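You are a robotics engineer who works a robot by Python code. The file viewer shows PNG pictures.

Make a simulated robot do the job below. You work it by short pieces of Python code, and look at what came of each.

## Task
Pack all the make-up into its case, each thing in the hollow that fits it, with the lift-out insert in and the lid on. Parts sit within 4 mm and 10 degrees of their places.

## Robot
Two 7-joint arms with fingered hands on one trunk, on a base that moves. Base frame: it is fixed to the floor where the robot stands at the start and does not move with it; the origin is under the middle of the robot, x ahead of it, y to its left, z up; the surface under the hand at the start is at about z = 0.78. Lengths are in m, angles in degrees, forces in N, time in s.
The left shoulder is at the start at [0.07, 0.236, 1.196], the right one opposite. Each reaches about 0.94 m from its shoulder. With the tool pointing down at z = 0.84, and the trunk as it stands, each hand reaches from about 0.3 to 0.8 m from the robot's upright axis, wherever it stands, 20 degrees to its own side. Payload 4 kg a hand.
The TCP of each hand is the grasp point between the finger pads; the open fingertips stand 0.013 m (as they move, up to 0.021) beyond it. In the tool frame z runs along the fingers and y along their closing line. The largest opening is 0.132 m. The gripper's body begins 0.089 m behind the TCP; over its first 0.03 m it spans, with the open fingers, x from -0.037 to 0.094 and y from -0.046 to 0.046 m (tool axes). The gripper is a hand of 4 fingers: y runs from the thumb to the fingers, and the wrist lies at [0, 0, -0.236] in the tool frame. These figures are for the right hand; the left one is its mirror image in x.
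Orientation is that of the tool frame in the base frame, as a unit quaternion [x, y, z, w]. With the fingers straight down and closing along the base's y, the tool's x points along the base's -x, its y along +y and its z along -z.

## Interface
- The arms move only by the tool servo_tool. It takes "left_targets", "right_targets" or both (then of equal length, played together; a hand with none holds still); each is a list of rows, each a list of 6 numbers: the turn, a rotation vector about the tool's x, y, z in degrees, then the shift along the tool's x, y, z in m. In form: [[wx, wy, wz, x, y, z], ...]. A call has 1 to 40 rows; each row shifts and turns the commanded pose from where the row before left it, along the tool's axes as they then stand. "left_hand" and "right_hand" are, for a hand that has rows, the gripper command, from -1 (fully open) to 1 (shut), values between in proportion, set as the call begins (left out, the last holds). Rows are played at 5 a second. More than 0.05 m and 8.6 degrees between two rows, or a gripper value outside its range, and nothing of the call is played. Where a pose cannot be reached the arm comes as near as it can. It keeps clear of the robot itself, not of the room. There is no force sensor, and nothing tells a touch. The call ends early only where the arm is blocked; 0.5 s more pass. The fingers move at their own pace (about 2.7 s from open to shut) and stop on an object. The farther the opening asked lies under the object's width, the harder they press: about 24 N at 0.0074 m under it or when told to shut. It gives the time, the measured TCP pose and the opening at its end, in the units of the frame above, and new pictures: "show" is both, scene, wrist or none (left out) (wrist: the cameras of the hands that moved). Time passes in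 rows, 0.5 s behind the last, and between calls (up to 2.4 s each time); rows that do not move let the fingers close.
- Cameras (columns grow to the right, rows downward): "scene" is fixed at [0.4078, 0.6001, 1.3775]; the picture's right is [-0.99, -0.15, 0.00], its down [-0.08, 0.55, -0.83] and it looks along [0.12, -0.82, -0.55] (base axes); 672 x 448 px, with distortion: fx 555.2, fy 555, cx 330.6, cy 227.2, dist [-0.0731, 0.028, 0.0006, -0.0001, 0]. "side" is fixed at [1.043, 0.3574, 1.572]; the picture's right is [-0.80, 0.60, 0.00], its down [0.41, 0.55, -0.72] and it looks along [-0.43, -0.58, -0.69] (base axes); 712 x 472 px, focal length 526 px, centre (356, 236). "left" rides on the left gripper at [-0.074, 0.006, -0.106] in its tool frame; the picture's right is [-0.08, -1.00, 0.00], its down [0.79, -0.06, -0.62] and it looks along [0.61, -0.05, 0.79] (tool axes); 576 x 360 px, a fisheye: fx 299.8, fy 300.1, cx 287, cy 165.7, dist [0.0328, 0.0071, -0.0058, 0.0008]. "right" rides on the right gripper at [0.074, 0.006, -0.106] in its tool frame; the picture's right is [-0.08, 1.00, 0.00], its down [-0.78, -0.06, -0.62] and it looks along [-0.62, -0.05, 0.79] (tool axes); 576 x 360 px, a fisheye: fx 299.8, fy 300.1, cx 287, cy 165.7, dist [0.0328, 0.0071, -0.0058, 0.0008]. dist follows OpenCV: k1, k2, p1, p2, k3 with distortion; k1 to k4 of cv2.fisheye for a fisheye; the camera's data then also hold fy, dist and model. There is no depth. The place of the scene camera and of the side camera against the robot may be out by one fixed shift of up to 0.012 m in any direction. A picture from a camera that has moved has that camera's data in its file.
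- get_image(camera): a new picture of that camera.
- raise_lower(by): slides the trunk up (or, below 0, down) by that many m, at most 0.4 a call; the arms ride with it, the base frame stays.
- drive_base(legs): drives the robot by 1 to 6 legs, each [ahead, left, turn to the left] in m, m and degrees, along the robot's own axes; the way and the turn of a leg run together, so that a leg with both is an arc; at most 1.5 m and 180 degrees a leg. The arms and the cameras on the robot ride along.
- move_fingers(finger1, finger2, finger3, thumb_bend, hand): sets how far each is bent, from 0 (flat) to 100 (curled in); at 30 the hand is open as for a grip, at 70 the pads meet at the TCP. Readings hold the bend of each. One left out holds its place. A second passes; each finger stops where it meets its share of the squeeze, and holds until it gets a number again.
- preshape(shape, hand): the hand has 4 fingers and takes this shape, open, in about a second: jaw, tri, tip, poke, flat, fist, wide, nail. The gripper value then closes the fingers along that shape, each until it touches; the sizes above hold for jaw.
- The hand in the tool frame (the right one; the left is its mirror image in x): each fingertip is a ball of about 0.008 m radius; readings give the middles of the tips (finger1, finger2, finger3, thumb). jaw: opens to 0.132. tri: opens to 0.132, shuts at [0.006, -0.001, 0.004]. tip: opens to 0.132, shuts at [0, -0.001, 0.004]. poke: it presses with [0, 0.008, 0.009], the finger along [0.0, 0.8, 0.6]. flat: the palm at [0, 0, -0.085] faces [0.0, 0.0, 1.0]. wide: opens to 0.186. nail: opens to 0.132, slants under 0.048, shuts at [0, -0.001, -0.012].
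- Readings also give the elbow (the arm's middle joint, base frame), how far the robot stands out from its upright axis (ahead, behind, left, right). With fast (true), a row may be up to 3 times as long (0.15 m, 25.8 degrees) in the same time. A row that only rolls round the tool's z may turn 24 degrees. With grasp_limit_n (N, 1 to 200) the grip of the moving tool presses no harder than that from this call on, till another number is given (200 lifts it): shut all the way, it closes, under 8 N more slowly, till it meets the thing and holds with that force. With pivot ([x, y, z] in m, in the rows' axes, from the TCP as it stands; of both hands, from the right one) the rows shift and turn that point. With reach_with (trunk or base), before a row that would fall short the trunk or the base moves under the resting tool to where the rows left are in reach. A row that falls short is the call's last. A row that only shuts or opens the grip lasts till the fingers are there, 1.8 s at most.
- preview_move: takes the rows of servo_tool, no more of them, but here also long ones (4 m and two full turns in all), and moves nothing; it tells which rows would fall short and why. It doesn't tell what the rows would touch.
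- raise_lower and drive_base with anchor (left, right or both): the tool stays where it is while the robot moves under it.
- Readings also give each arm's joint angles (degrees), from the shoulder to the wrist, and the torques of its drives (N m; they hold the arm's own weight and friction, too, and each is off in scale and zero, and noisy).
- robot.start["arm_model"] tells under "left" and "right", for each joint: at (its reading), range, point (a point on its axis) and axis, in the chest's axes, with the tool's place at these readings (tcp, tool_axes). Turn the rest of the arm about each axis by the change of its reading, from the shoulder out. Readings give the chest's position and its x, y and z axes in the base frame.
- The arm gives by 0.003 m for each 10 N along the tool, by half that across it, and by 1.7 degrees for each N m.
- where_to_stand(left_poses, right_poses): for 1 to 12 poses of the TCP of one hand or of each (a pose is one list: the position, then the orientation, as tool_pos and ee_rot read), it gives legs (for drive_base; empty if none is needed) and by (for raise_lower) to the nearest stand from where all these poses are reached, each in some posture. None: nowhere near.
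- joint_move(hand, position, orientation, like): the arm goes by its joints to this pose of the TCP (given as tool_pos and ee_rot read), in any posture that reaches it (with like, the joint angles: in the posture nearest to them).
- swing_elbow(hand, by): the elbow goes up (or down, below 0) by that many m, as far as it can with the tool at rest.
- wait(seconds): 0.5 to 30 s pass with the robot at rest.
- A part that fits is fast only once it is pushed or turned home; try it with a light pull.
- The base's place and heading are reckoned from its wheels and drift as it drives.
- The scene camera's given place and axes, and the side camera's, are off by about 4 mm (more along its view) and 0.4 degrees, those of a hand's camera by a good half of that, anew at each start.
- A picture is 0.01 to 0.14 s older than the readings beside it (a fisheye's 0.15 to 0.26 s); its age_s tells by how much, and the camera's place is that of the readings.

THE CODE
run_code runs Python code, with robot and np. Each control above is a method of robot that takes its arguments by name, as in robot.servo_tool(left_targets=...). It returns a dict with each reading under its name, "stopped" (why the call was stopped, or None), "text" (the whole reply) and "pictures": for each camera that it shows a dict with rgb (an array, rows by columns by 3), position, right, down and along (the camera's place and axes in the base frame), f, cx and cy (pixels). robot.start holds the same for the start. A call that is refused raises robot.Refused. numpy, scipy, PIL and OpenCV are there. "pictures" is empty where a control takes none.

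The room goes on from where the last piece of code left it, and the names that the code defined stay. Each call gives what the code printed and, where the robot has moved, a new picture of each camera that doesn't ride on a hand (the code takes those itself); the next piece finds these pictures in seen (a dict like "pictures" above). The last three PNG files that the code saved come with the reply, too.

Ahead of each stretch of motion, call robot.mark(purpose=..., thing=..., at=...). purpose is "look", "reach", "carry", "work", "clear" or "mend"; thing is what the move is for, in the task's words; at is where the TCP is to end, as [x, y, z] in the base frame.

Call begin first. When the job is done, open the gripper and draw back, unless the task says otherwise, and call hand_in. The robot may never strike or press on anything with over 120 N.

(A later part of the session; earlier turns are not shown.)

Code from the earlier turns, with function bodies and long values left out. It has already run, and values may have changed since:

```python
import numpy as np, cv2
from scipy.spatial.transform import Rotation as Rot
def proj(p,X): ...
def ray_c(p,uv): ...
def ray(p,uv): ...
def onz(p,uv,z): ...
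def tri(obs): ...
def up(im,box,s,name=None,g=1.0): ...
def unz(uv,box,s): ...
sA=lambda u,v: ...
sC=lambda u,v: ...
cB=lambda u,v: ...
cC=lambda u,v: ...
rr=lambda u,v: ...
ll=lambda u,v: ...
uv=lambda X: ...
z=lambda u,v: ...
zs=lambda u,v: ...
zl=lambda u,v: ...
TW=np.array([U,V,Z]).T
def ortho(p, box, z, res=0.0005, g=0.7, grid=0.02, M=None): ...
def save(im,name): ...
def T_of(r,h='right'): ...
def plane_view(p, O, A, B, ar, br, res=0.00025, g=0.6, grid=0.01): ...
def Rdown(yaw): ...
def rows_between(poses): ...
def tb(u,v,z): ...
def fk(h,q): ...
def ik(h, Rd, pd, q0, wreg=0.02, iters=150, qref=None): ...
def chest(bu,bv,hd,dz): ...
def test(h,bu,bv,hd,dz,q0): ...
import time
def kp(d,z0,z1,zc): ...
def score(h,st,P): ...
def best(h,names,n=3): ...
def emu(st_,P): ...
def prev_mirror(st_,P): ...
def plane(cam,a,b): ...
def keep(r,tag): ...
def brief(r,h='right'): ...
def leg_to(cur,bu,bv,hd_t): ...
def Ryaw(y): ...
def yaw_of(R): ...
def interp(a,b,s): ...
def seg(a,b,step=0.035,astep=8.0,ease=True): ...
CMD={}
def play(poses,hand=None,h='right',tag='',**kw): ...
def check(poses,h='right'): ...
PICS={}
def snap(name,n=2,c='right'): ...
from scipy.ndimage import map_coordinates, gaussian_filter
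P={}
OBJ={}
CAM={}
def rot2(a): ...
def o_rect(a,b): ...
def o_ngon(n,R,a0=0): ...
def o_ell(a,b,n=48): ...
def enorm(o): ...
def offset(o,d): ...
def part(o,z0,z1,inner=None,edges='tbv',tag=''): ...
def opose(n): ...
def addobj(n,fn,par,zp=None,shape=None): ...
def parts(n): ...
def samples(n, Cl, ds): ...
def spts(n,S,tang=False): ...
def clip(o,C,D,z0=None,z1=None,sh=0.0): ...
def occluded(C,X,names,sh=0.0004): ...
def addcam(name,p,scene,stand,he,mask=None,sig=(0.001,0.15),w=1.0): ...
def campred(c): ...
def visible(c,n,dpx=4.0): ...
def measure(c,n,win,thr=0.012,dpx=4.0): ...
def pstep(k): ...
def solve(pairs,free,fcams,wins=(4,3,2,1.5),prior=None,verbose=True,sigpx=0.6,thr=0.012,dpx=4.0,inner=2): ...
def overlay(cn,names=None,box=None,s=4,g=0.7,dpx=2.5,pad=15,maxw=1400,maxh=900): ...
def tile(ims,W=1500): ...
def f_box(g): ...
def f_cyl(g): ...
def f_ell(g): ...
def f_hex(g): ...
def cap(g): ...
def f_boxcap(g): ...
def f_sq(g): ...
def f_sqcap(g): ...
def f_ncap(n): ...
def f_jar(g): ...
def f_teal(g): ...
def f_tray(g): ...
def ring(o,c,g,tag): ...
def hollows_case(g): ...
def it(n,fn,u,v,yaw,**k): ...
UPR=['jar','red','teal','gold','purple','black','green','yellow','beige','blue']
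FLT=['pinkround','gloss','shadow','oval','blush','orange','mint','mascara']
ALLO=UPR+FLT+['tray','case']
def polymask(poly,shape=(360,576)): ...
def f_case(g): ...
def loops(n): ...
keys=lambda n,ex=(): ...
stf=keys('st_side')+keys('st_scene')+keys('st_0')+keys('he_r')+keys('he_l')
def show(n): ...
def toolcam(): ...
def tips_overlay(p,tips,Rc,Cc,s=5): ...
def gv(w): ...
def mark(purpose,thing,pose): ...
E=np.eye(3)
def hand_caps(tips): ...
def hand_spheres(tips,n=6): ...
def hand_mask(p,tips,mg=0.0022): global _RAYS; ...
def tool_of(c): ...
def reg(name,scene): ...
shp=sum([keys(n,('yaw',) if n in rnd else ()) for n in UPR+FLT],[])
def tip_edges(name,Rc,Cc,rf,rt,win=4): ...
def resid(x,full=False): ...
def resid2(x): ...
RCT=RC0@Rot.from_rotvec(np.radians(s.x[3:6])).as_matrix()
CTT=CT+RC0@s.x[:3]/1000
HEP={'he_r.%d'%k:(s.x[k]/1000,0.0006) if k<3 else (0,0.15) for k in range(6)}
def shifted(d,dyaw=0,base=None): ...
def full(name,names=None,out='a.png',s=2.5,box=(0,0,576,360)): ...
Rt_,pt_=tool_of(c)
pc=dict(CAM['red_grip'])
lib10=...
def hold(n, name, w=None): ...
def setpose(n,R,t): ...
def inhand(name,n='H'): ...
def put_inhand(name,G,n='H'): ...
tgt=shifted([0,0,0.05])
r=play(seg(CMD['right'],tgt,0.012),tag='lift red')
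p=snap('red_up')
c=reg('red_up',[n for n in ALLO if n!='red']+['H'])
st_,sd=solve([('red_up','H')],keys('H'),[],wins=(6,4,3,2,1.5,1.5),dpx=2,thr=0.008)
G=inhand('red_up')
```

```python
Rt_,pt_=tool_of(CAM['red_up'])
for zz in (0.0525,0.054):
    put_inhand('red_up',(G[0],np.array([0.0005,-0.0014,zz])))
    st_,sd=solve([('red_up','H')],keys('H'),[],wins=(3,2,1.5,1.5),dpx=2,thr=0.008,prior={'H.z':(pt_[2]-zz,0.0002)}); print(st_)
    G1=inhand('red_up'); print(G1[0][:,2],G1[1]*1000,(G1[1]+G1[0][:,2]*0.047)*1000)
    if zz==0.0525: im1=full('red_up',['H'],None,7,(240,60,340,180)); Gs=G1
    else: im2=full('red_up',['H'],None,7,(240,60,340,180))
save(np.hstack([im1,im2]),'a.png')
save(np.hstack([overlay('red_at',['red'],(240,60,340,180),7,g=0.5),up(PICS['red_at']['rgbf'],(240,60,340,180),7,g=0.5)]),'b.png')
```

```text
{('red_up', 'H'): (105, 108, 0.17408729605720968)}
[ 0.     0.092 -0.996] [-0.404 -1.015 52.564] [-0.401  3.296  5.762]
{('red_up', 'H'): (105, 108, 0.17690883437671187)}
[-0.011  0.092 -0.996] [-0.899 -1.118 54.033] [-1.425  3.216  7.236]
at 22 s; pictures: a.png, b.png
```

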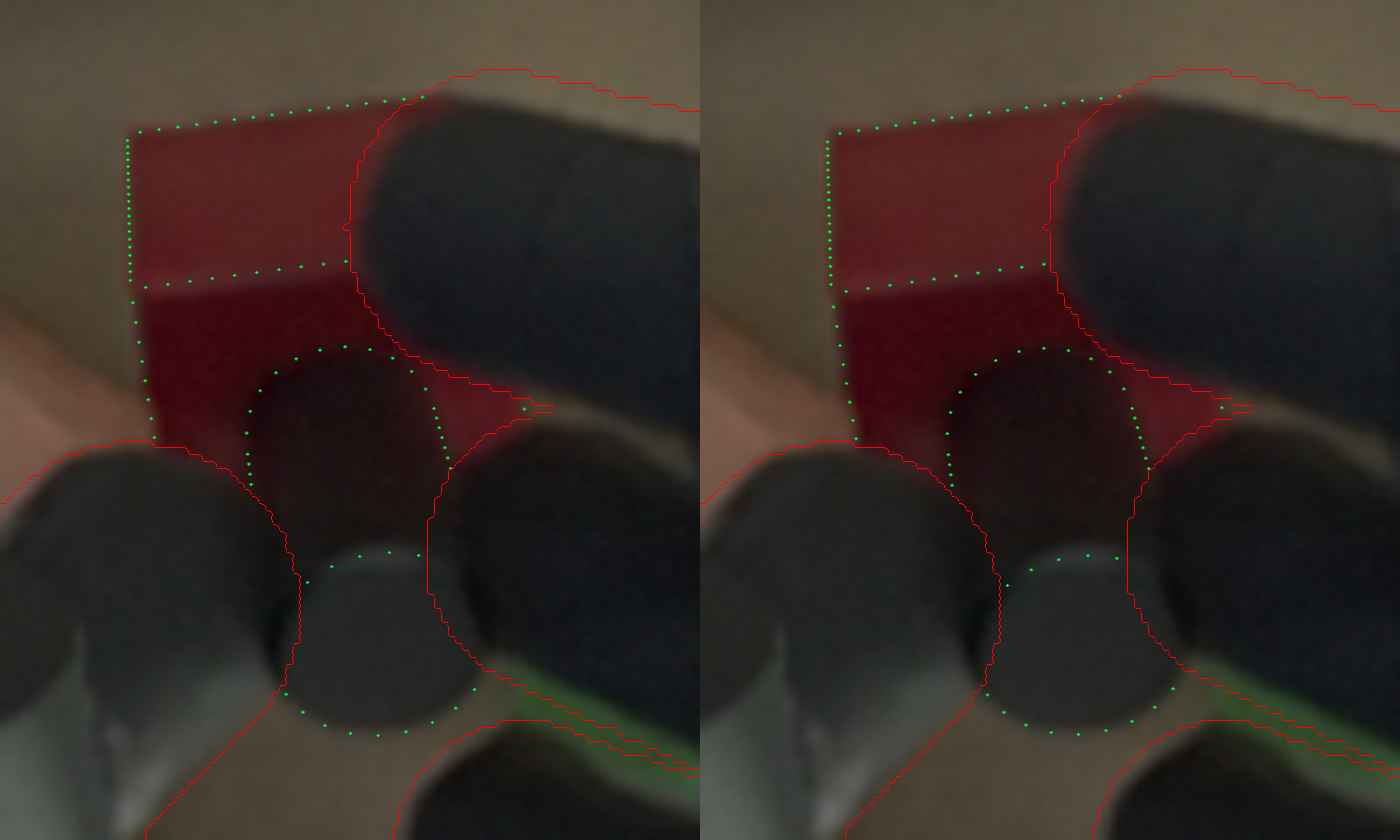

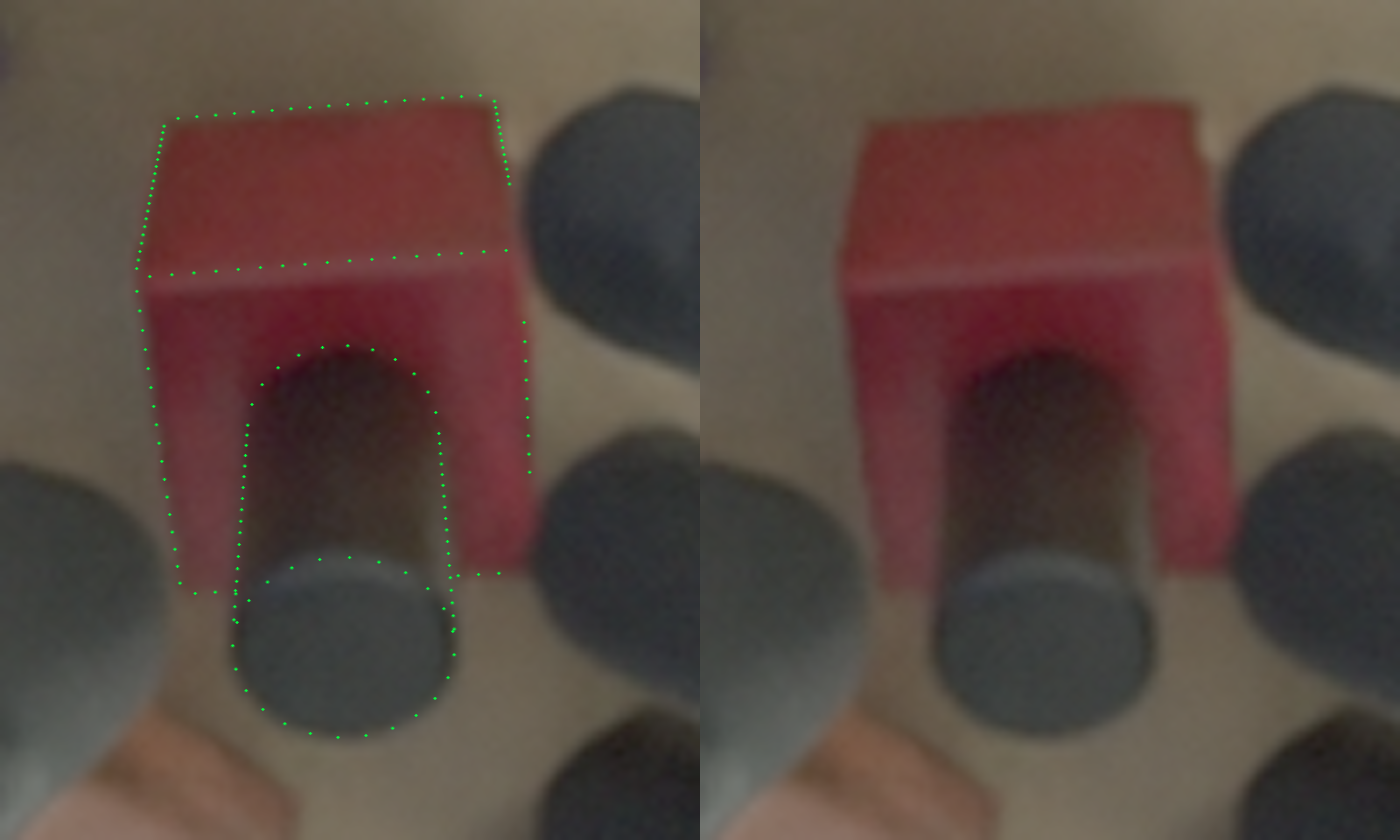

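```python
lib11=r'''
def split(R):
    y=yaw_of(R); return y,Rot.from_matrix(Ryaw(y).T@R).as_rotvec()
def smooth_path(pts,rad):
    pts=[np.array(p,float) for p in pts]; out=[pts[0]]
    for a,b,c in zip(pts[:-2],pts[1:-1],pts[2:]):
        r1=min(rad,0.5*np.linalg.norm(a-b)); r2=min(rad,0.5*np.linalg.norm(c-b))
        p0=b+(a-b)/max(np.linalg.norm(a-b),1e-9)*r1; p1=b+(c-b)/max(np.linalg.norm(c-b),1e-9)*r2
        out+=[(1-t)**2*p0+2*t*(1-t)*b+t*t*p1 for t in np.linspace(0,1,12)]
    out.append(pts[-1]); out=np.array(out); s=np.r_[0,np.cumsum(np.linalg.norm(np.diff(out,axis=0),axis=1))]
    ss=np.linspace(0,s[-1],400); return np.stack([np.interp(ss,s,out[:,k]) for k in range(3)],1),ss
def flow(via,end,dyaw=None,turn=(0.1,0.9),vmax=0.04,v0=0.012,v1=0.012,rad=0.04,amax=8.0,start=None):
    # via: base-frame points between the commanded pose and end=(R,p); the turn is spread over the share `turn` of the way
    R0,p0=start or CMD['right']; X,s=smooth_path([p0]+list(via)+[end[1]],rad); L=max(s[-1],1e-6)
    y0,w0=split(R0); y1,w1=split(end[0]); dy=(y1-y0+180)%360-180
    if dyaw is not None: dy+=360*round((dyaw-dy)/360)
    f=np.clip((s/L-turn[0])/(turn[1]-turn[0]),0,1); f=0.5*f+0.5*f*f*(3-2*f)
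    ang=np.hypot(dy,np.degrees(np.linalg.norm(w1-w0)))
    v=np.minimum(vmax,np.minimum(np.sqrt(v0**2*0.5+2*0.009*s),np.sqrt(v1**2*0.5+2*0.007*(L-s))))
    dt=np.maximum(np.diff(s)/v[1:],np.diff(f)*ang/amax); T=np.r_[0,np.cumsum(dt)]; n=max(1,int(np.ceil(T[-1])))
    out=[]
    for t in np.arange(1,n+1)/n*T[-1]:
        i=np.interp(t,T,np.arange(len(T))); g=np.interp(i,np.arange(len(T)),f)
        out.append((Ryaw(y0+dy*g)@Rot.from_rotvec(w0+(w1-w0)*g).as_matrix(),np.array([np.interp(i,np.arange(len(T)),X[:,k]) for k in range(3)])))
    out[-1]=end; return out
def hollow_pose(n,box='case'):
    R,t=opose(box); return R,t+R@np.array([P[box+'.'+n+'x'],P[box+'.'+n+'y'],0])
def tool_for(G,R,t):
    Rt=R@G[0].T; return Rt,t-Rt@G[1]
def Rz(a): return Rot.from_euler('z',a,degrees=True).as_matrix()
def tobase(T): return TW@T[0],TW@T[1]
def fromtable(p): return TW@np.array(p,float)
def tpos(pose=None): return (pose or CMD['right'])[1]@TW
'''
open('lib11.py','w').write(lib11); exec(lib11)
G=Gs
Rh,th_=hollow_pose('red'); T=tobase(tool_for(G,Rh,th_+[0,0,0.078])); print(split(T[0]),tpos(T))
p0=tpos(); p1=tpos(T)
ps=flow([tb(p0[0]-0.01,p0[1]-0.025,0.935),tb(p1[0]+0.01,p1[1]+0.03,0.935)],T,vmax=0.035)
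for q_ in ps: print(np.round(tpos(q_),3),round(split(q_[0])[0],1))
tx=check(ps); print(tx)
if tx.startswith('every'):
    mark('carry','red nail polish',T); r=play(ps,tag='over case'); print(r['right_fingertips'])
    p=snap('red_over'); c=reg('red_over',[n for n in ALLO if n!='red']+['H']); put_inhand('red_over',G)
    up(p['rgbf'],(0,0,576,360),2.5,'a.png',0.6); full('red_over',['case','H'],'b.png')
```

```text
(np.float64(88.51865735906543), array([-0.092,  0.   ,  0.   ])) [ 0.593 -0.137  0.915]
[0.698 0.119 0.897] 98.0
[0.694 0.109 0.915] 98.0
[0.685 0.088 0.931] 97.2
[0.672 0.057 0.935] 96.0
[0.659 0.027 0.935] 94.5
[ 0.646 -0.004  0.935] 92.9
[ 0.633 -0.034  0.935] 91.4
[ 0.62  -0.065  0.935] 90.0
[ 0.609 -0.092  0.934] 89.0
[ 0.6   -0.114  0.929] 88.5
[ 0.595 -0.128  0.92 ] 88.5
[ 0.593 -0.137  0.915] 88.5
every row is in reach
over case t=25.8 read-cmd mm [ 0.2 -0.4  1.9] deg [-0.08  0.23  0.  ] open 0.0175 q [113.2, 63.4, -132.8, 98.1, -71.7, 9.4, -61.8] chest z 1.2833
{"right joints allow a turn about the tool's z of": [230.0, -110.0]}
[[0.0238, 0.012, 0.0043], [0.0001, 0.0153, 0.0059], [-0.0233, 0.0118, 0.0041], [-0.0004, -0.0125, 0.0035]]
red_over cam in read tool [  74.1    6.3 -105.5] in cmd tool [  74.1    6.1 -107.7] rot [-0.1   0.1   0.02]
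at 26 s; pictures: scene, side, a.png, b.png
```

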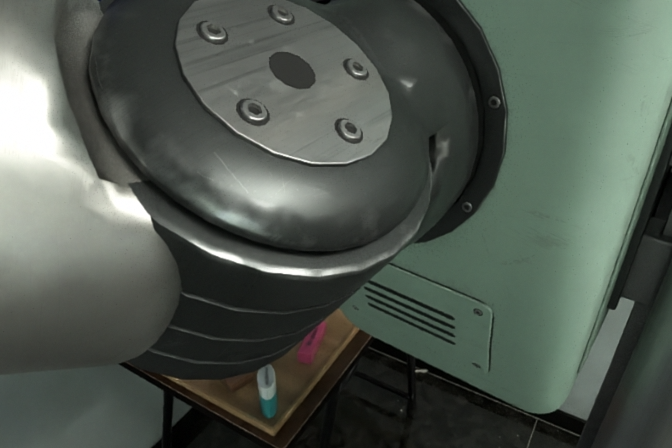

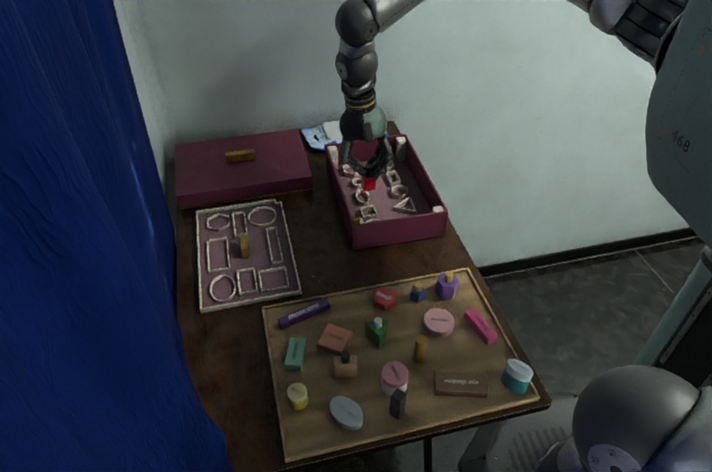

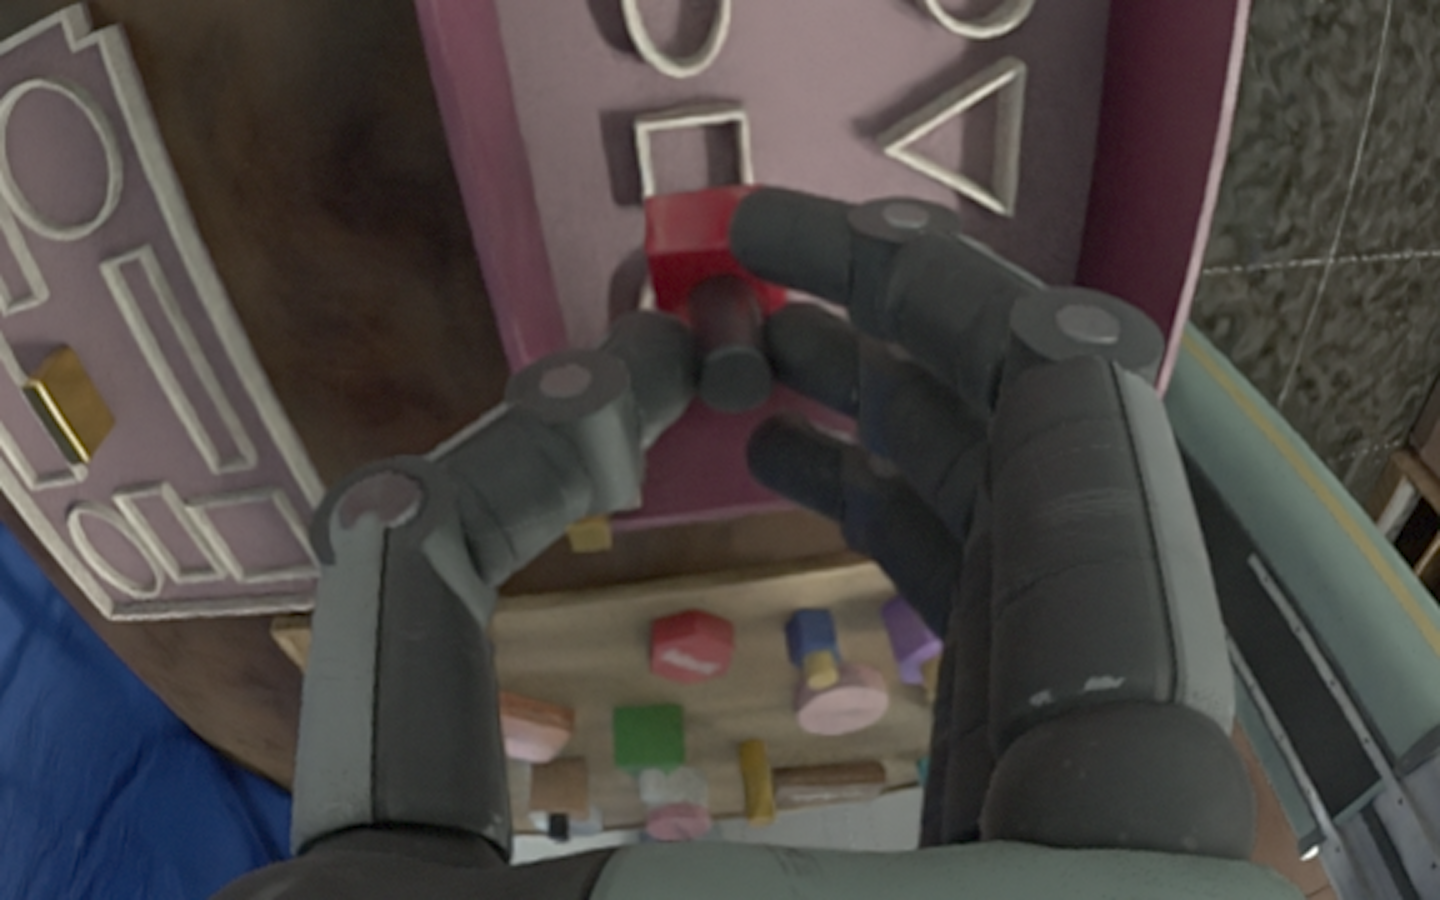

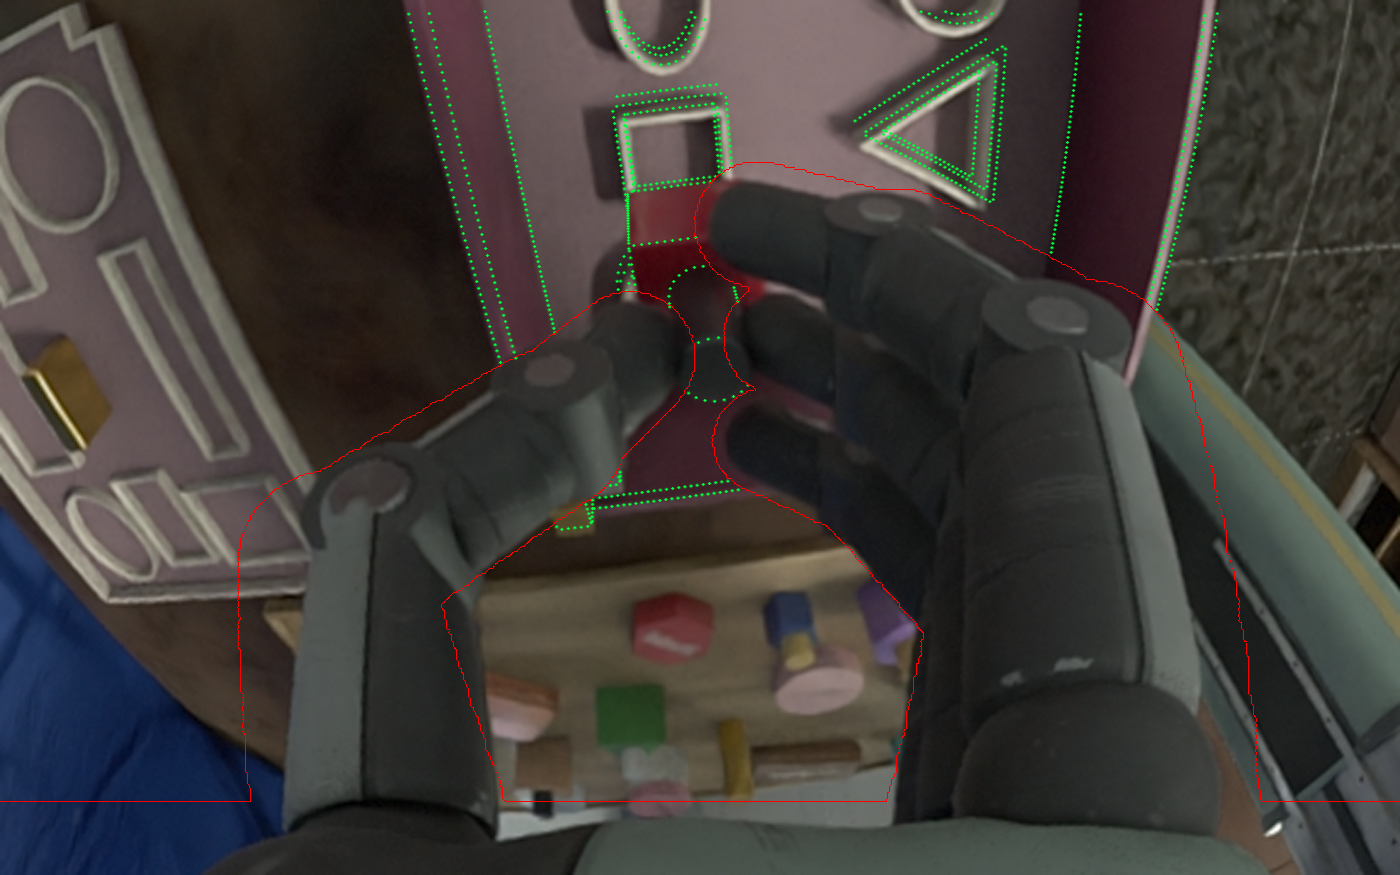

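```python
lib12=r'''
from scipy.ndimage import gaussian_filter1d
def samples(n,Cl,ds):
    # rows: loop, i, j, s, height fraction, vertical?, polarity side, weight
    S=[]
    for li,(o,pt,sg) in enumerate(loops(n)):
        N=len(o); sm=N>12; nn=enorm(o)*sg; face=((Cl[:2]-o)*nn).sum(1)>0; L=np.linalg.norm(np.roll(o,-1,0)-o,axis=1)
        ed=pt['edges']; rim=pt.get('rim',False); far=ds>DSFAR
        H=pt['z1']-pt['z0']
        hs=np.abs(((Cl[:2]-o)*nn).sum(1))/max(Cl[2]-pt['z1'],1e-3)*H   # how wide the side face shows
        def add(i,s):
            if 't' in ed:
                if not rim: S.append((li,i,(i+1)%N,s,1,0,0,0.5 if face[i] else 1))
                elif not face[i] or hs[i]<0.15*ds: S.append((li,i,(i+1)%N,s,1,0,sg,1))
                elif not far: S.append((li,i,(i+1)%N,s,1,0,sg,0.3))
            if 'b' in ed and face[i] and not (rim and (far or hs[i]<0.6*ds)): S.append((li,i,(i+1)%N,s,0,0,0,0.3 if rim else 1))
        if sm:
            for i in np.arange(0,N,max(1,int(round(ds/L.mean())))): add(i,0.5)
        else:
            for i in range(N):
                m=max(2,int(L[i]/ds)); mg=min(0.25,0.7*ds/L[i])
                for s in np.linspace(mg,1-mg,m): add(i,s)
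        if 'v' in ed and H>1.5*ds:
            for i in range(N):
                f0,f1=face[i-1],face[i]
                if (sg>0 and f0!=f1) or (not sm and N<7 and f0 and f1 and 'V' in ed):
                    mg=min(0.3,ds/H)
                    for h in np.linspace(mg,1-mg,max(2,int(H/ds))): S.append((li,i,i,0,h,1,0,1 if f0!=f1 else 0.5))
    return np.array(S,float).reshape(-1,8)
DSFAR=0.003
def visible(c,n,dpx=4.0):
    global DSFAR
    R,t=opose(n); dist=np.linalg.norm(t-c['C']); ds=dpx*dist/c['f']; DSFAR=dpx*0.00105
    S=samples(n,(c['C']-t)@R,ds)
    X,T=spts(n,S,True); q=proj(c,X); H,W=c['img'].shape[:2]
    ok=(q[:,0]>4)&(q[:,0]<W-5)&(q[:,1]>4)&(q[:,1]<H-5)&(((X-c['C'])@c['R'])[:,2]>0.02)
    if c['mask'] is not None: ok[ok]&=~c['mask'][q[ok,1].astype(int),q[ok,0].astype(int)]
    if ok.any(): ok[ok]&=~occluded(c['C'],X[ok],c['scene'])
    S,X,T,q=S[ok],X[ok],T[ok],q[ok]
    if not len(S): return S,X,q,q
    t2=proj(c,X+T*1e-4)-q; ln=np.linalg.norm(t2,axis=1); t2/=ln[:,None]+1e-12
    inw=proj(c,X-np.cross(T,R[:,2])*S[:,6:7]*1e-4)-q
    S=S.copy(); S[:,6]=np.sign(-t2[:,1]*inw[:,0]+t2[:,0]*inw[:,1])*(S[:,6]!=0)
    ok=ln>0.2*1e-4*c['f']/dist
    return S[ok],X[ok],q[ok],t2[ok]
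def measure(c,n,win,thr=0.012,dpx=4.0):
    S,X,q,t2=visible(c,n,dpx)
    if len(S)<3: return None
    nn=np.c_[-t2[:,1],t2[:,0]]; ss=np.arange(-win-1,win+1.01,0.25); ts=np.array([-1.2,0,1.2])
    G=q[:,None,None,:]+ss[None,:,None,None]*nn[:,None,None,:]+ts[None,None,:,None]*t2[:,None,None,:]
    pr=np.stack([map_coordinates(c['img'][...,k],[G[...,1],G[...,0]],order=1,mode='nearest') for k in range(3)],-1).mean(2)
    d=pr[:,4:]-pr[:,:-4]; g=np.linalg.norm(d,axis=2)/np.sqrt(3); s2=ss[2:-2]
    g=np.where(S[:,6:7]!=0,np.maximum(d.mean(2)*S[:,6:7],0),g)
    g=gaussian_filter1d(g,1.2,axis=1)
    pk=np.zeros_like(g,bool); pk[:,1:-1]=(g[:,1:-1]>=g[:,:-2])&(g[:,1:-1]>g[:,2:])
    sc=np.where(pk&(g>thr),np.sqrt(np.maximum(g,0))*np.exp(-0.5*(s2/(0.8*win))**2),0); j=sc.argmax(1); ar=np.arange(len(j)); ok=sc[ar,j]>0
    j=np.clip(j,1,g.shape[1]-2); a,b,d=g[ar,j-1],g[ar,j],g[ar,j+1]
    s=s2[j]+0.25*np.clip(0.5*(a-d)/(a-2*b+d-1e-12),-1,1)
    if ok.sum()<3: return None
    return dict(S=S[ok],m=(q+nn*s[:,None])[ok],n=nn[ok],w=np.clip(b[ok]/0.04,0.3,1)*S[ok,7],tot=len(S))
def ring(o,c,g,tag):
    p=part(offset(o,g('t'))+c,0,g('hr'),o+c,edges='tb',tag=tag); p['rim']=True; return p
def hollows_ins(g):
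    d={'pinkround':o_ell(g('pinkround'),g('pinkround')),'oval':o_ell(g('ovalb'),g('ovala')),'blush':o_ngon(6,g('blush'),30),'orange':o_rect(g('orange'),g('orange'))}
    for k in ('gloss','shadow','mint','mascara'): d[k]=o_rect(g(k+'b'),g(k+'a'))
    return {k:(o,np.array([g(k+'x'),g(k+'y')])) for k,o in d.items()}
def f_ins(g):
    out=[ring(o,c,g,k) for k,(o,c) in hollows_ins(g).items()]
    a,b,nt=g('a')/2,g('b')/2,g('nt')
    o=np.array([[a,b],[-a,b],[-a,-b+nt],[-a+nt,-b+nt],[-a+nt,-b],[a,-b]])
    p=part(o,0,g('h'),offset(o,-g('w')),edges='tb',tag='edge'); p['rim']=True; p['noocc']=True; p['z0o']=-g('fz'); out.append(p)
    out.append(part(o_rect(g('hw'),g('hl')),0,g('hh'),edges='tbv',tag='handle'))
    return out
def occluded(C,X,names,sh=0.0004):
    occ=np.zeros(len(X),bool); D=X-C; Dn=D/np.linalg.norm(D,axis=1,keepdims=True)
    for n in names:
        R,t=opose(n); Cl=(C-t)@R; Dl=D@R; Dln=Dn@R
        for pt in parts(n):
            if pt.get('noocc'): pt=dict(pt,o=o_rect(*np.ptp(pt['o'],axis=0)),inner=o_rect(*np.ptp(pt['inner'],axis=0)))
            c=np.r_[pt['o'].mean(0),(pt['z0']+pt['z1'])/2]; rad=np.hypot(np.linalg.norm(pt['o']-c[:2],axis=1).max(),(pt['z1']-pt['z0'])/2)
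            k=np.where((np.linalg.norm(np.cross(Dln,c-Cl),axis=1)<rad)&~occ)[0]
            if not len(k): continue
            a,b=clip(pt['o'],Cl,Dl[k],pt['z0'],pt['z1'],sh); b=np.minimum(b,1.0); a=np.maximum(a,0); hit=a<b
            if pt['inner'] is not None:
                ai,bi=clip(pt['inner'],Cl,Dl[k],sh=-sh); hit&=~((ai<=a)&(bi>=b))
            occ[k[hit]]=True
    return occ
'''
open('lib12.py','w').write(lib12); exec(lib12)
def orthoc(name,box,z,**k):
    c=dict(CAM[name]); c['rgb']=c['rgbf']; return ortho(c,box,z,M=np.eye(3),**k)
b=(0.75,0.98,-0.25,0.08)
save(np.vstack([np.hstack([orthoc('side',b,0.788),orthoc('r1',b,0.788)]),np.hstack([orthoc('r0',b,0.788),orthoc('red_over',b,0.788)])]),'a.png')
b=(0.42,0.66,-0.35,-0.01)
save(np.vstack([np.hstack([orthoc('r0',b,0.794),orthoc('r1',b,0.794)]),np.hstack([orthoc('r2',b,0.794),orthoc('red_over',b,0.794)])]),'b.png')
```

```text
at 26 s; pictures: a.png, b.png
```

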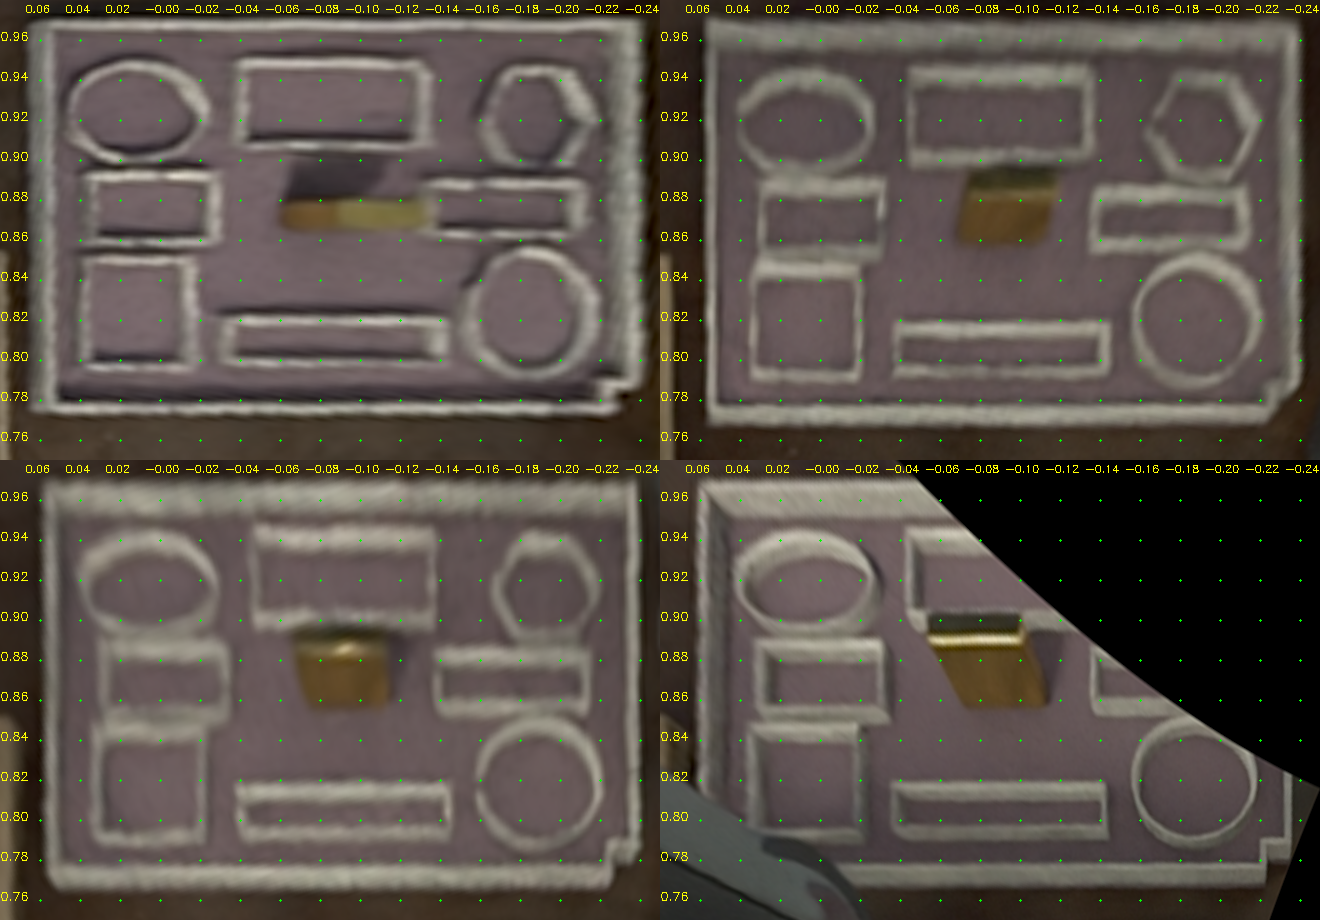

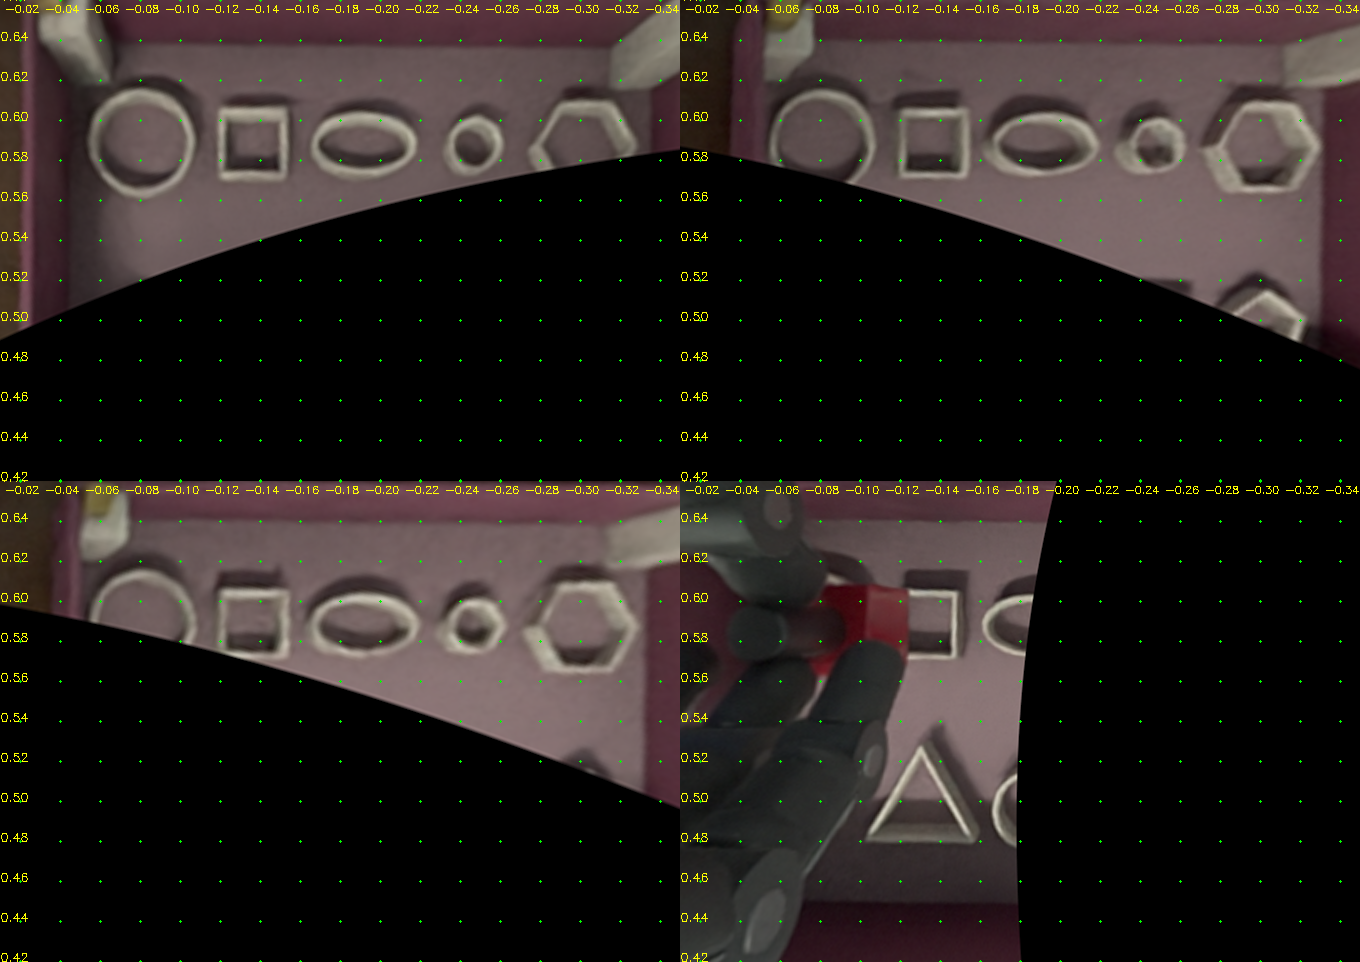

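```python
P['g.zi']=0.782
ip=dict(x=0.869,y=-0.090,yaw=0,a=0.195,b=0.293,nt=0.013,h=0.008,w=0.003,fz=0.003,t=0.0022,hr=0.007,hw=0.012,hl=0.042,hh=0.025,
 pinkround=0.059,ovala=0.064,ovalb=0.045,blush=0.0255,orange=0.050,glossa=0.073,glossb=0.023,shadowa=0.087,shadowb=0.040,minta=0.059,mintb=0.031,mascaraa=0.103,mascarab=0.019,
 pinkroundx=-0.049,pinkroundy=-0.099,ovalx=0.052,ovaly=0.096,blushx=0.050,blushy=-0.101,orangex=-0.049,orangey=0.096,glossx=0.002,glossy=-0.086,shadowx=0.055,shadowy=0,mintx=0.003,minty=0.089,mascarax=-0.063,mascaray=0)
addobj('ins',f_ins,ip,zp='g.zi')
P['case.t']=0.0022
for cn in CAM:
    if 'ins' not in CAM[cn]['scene']: CAM[cn]['scene'].append('ins')
for cn in ['red_grip','red_grip2','red_up']: CAM[cn]['scene']=[n for n in CAM[cn]['scene'] if n!='red']
solve([(c,'ins') for c in ['r0','r1','r2']],['ins.x','ins.y','ins.yaw'],[],wins=(4,3,2),dpx=3)
solve([('red_over',n) for n in ['case','ins']+UPR+FLT if n!='red'],[],['red_over'],wins=(8,6,4,3,2),dpx=3)
P['mascara.b']=0.0155; P['mascara.y']+=0.001
def allpairs(cs): return [(c,n) for c in cs for n in CAM[c]['scene'] if n not in ('tray','H')]
cams=['side','scene','r0','l0','r1','r2','r3','l1','red_pre','red_at','red_up','red_over']
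for c in ('side','scene','l0','l1'): CAM[c]['w']=0.3
cfree=['case.'+k for k in 'x y yaw a b h ph kh hr pw kw w fz t'.split()]; ifree=keys('ins')
t=time.time()
solve(allpairs(cams),stf+shp+['g.zt','g.zc','g.zi']+cfree+ifree,cams,wins=(3,2,2,1.5),dpx=3,prior=HEP); print(time.time()-t)
for n in ['case','ins','g','he_r','red']: show(n)
put_inhand('red_over',G); full('red_over',None,'a.png')
save(tile([overlay('r1',['case'],s=2.7),overlay('r0',['case'],s=2.4),overlay('r1',['ins'],s=3.3),overlay('r0',['ins'],s=3.3)]),'c.png')
```

```text
red_over dC mm [-1.3 -3.5  1. ] dR [-0.15 -0.13  0.05] n 1475 med 0.5
side dC mm [4.6 0.9 6.7] dR [0.06 0.34 0.24] n 1991 med 0.31
scene dC mm [0.2 0.2 6.7] dR [-0.05  0.24  0.04] n 1879 med 0.31
r0 dC mm [ 0.1 -1.   0.1] dR [ 0.04 -0.02 -0.03] n 1478 med 0.29
l0 dC mm [-0.1  0.9  0.9] dR [ 0.09 -0.05  0.01] n 556 med 0.4
r1 dC mm [-1.4  0.4  0.1] dR [-0.06  0.02  0.01] n 1475 med 0.25
r2 dC mm [-0.   0.6  0.9] dR [-0.06 -0.05  0.01] n 1340 med 0.3
r3 dC mm [1.9 1.2 0.5] dR [ 0.09 -0.02 -0.04] n 1030 med 0.27
l1 dC mm [-0.5 -0.5 -0.6] dR [-0.    0.13 -0.02] n 704 med 0.37
red_pre dC mm [-0.8 -0.5 -0.1] dR [ 0.01 -0.03  0.03] n 1061 med 0.28
red_at dC mm [ 0.9  0.8 -2.8] dR [0.   0.02 0.01] n 980 med 0.23
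red_up dC mm [ 0.5  1.2 -0.5] dR [ 0.04 -0.04 -0.02] n 844 med 0.29
red_over dC mm [-0.7 -3.3  1.2] dR [-0.09  0.13 -0.01] n 1455 med 0.38
19.59977412223816
case {'x': 540.6, 'y': -190.2, 'yaw': -0.7, 'a': 199.9, 'b': 297.7, 'w': 4.8, 'h': 65.0, 'pw': 20.5, 'ph': 60.0, 'kw': 11.3, 'kh': 77.1, 't': 2.7, 'hr': 12.9, 'jar': 47.0, 'red': 29.0, 'teala': 47.0, 'tealb': 25.0, 'gold': 20.0, 'purple': 22.5, 'black': 20.0, 'green': 27.0, 'yellow': 33.0, 'beigea': 39.0, 'beigeb': 21.0, 'blue': 17.0, 'jarx': 47.0, 'blackx': -47.0, 'jary': 110.0, 'blacky': 110.0, 'redx': 47.0, 'greenx': -47.0, 'redy': 55.0, 'greeny': 55.0, 'tealx': 47.0, 'yellowx': -47.0, 'tealy': 0.0, 'yellowy': 0.0, 'goldx': 47.0, 'beigex': -47.0, 'goldy': -55.0, 'beigey': -55.0, 'purplex': 47.0, 'bluex': -47.0, 'purpley': -110.0, 'bluey': -110.0, 'fz': 4.6}
ins {'x': 871.4, 'y': -91.3, 'yaw': 0.1, 'a': 195.5, 'b': 296.5, 'nt': 12.6, 'h': 8.5, 'w': 3.7, 'fz': 3.0, 't': 4.1, 'hr': 5.2, 'hw': 14.4, 'hl': 42.7, 'hh': 26.6, 'pinkround': 56.8, 'ovala': 62.2, 'ovalb': 43.7, 'blush': 24.7, 'orange': 49.2, 'glossa': 71.0, 'glossb': 21.2, 'shadowa': 86.0, 'shadowb': 37.4, 'minta': 56.5, 'mintb': 29.0, 'mascaraa': 101.4, 'mascarab': 17.5, 'pinkroundx': -48.9, 'pinkroundy': -98.8, 'ovalx': 52.2, 'ovaly': 99.1, 'blushx': 49.9, 'blushy': -102.8, 'orangex': -48.6, 'orangey': 99.0, 'glossx': 3.5, 'glossy': -85.8, 'shadowx': 56.3, 'shadowy': 0.0, 'mintx': 3.9, 'minty': 90.9, 'mascarax': -62.8, 'mascaray': -0.1}
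g {'zt': 782.2, 'zc': 784.2, 'zi': 779.5}
he_r {'0': 0.1, '1': -0.7, '2': 2.1, '3': -0.1, '4': -0.0, '5': 0.0}
red {'x': 700.6, 'y': 124.0, 'yaw': 8.1, 'a': 26.0, 'h': 29.5, 'c': 13.6, 'H': 55.8}
at 26 s; pictures: a.png, c.png
```

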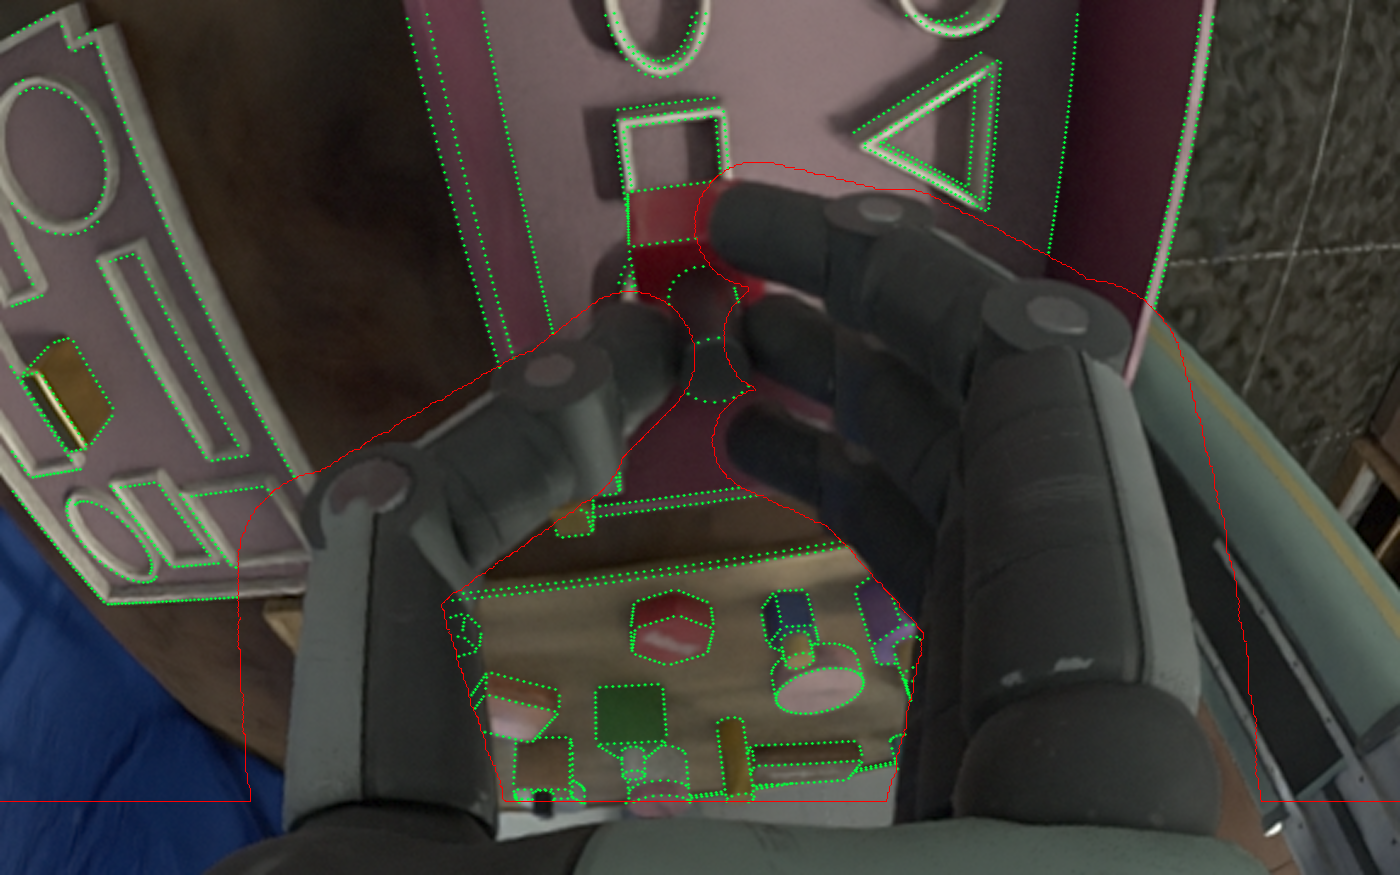

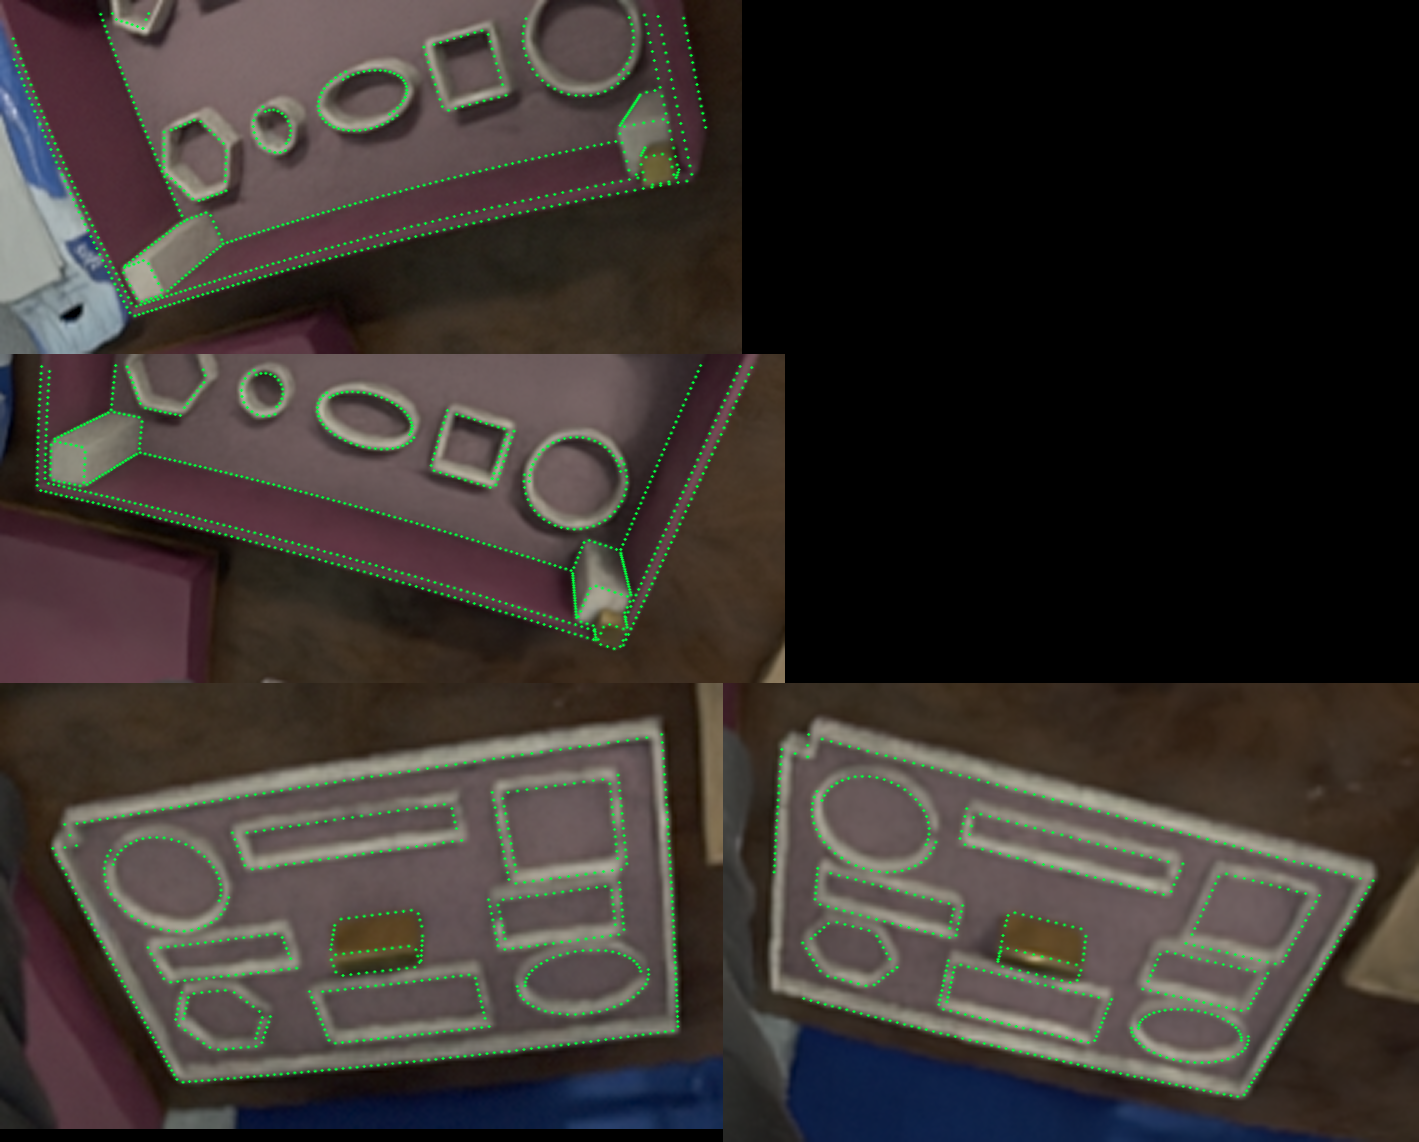

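```python
def corrected(name,Tgoal):
    # command that brings the tool, as seen in picture `name`, to Tgoal (table frame)
    Rt,pt=tool_of(CAM[name]); Rc,pc=PICS[name]['cmd']
    return TW@(Tgoal[0]@Rt.T)@TW.T@Rc, pc+TW@(Tgoal[1]-pt)
Rh,th_=hollow_pose('red'); Tg=tool_for(G,Rh,th_+[0,0,0.023]); T=corrected('red_over',Tg)
print(split(T[0]),tpos(T),tpos())
mark('carry','red nail polish',T); r=play(flow([],T,vmax=0.016,v0=0.008,v1=0.005),tag='hover'); print(r['right_fingertips'])
p=snap('red_hov'); c=reg('red_hov',[n for n in ALLO if n!='red']+['ins','H']); put_inhand('red_hov',G)
for i in range(2):
    solve([('red_hov',n) for n in c['scene'] if n not in('H','tray')],[],['red_hov'],wins=(6,4,3,2),dpx=3); put_inhand('red_hov',G)
up(p['rgbf'],(150,0,450,190),4.6,'a.png',0.6); full('red_hov',None,'b.png')
```

```text
(np.float64(88.52757847411453), array([-0.089, -0.002, -0.   ])) [ 0.592 -0.132  0.858] [ 0.593 -0.137  0.915]
hover t=27.3 read-cmd mm [-0.4  0.1  0.7] deg [-0.15 -0.03  0.16] open 0.0175 q [101.2, 62.7, -127.0, 94.7, -67.0, 5.3, -62.7] chest z 1.2852
{"right joints allow a turn about the tool's z of": [240.0, -110.0]}
[[0.0238, 0.012, 0.0043], [0.0001, 0.0153, 0.0059], [-0.0233, 0.0118, 0.0041], [-0.0004, -0.0125, 0.0035]]
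red_hov cam in read tool [  74.8    5.6 -106.4] in cmd tool [  74.7    6.  -107. ] rot [-0.05 -0.1   0.03]
red_hov dC mm [ 0.5 -1.9  0.1] dR [0.   0.17 0.  ] n 1410 med 0.29
red_hov dC mm [ 0.5 -1.9  0.1] dR [0.   0.17 0.  ] n 1410 med 0.29
at 27 s; pictures: scene, side, a.png, b.png
```

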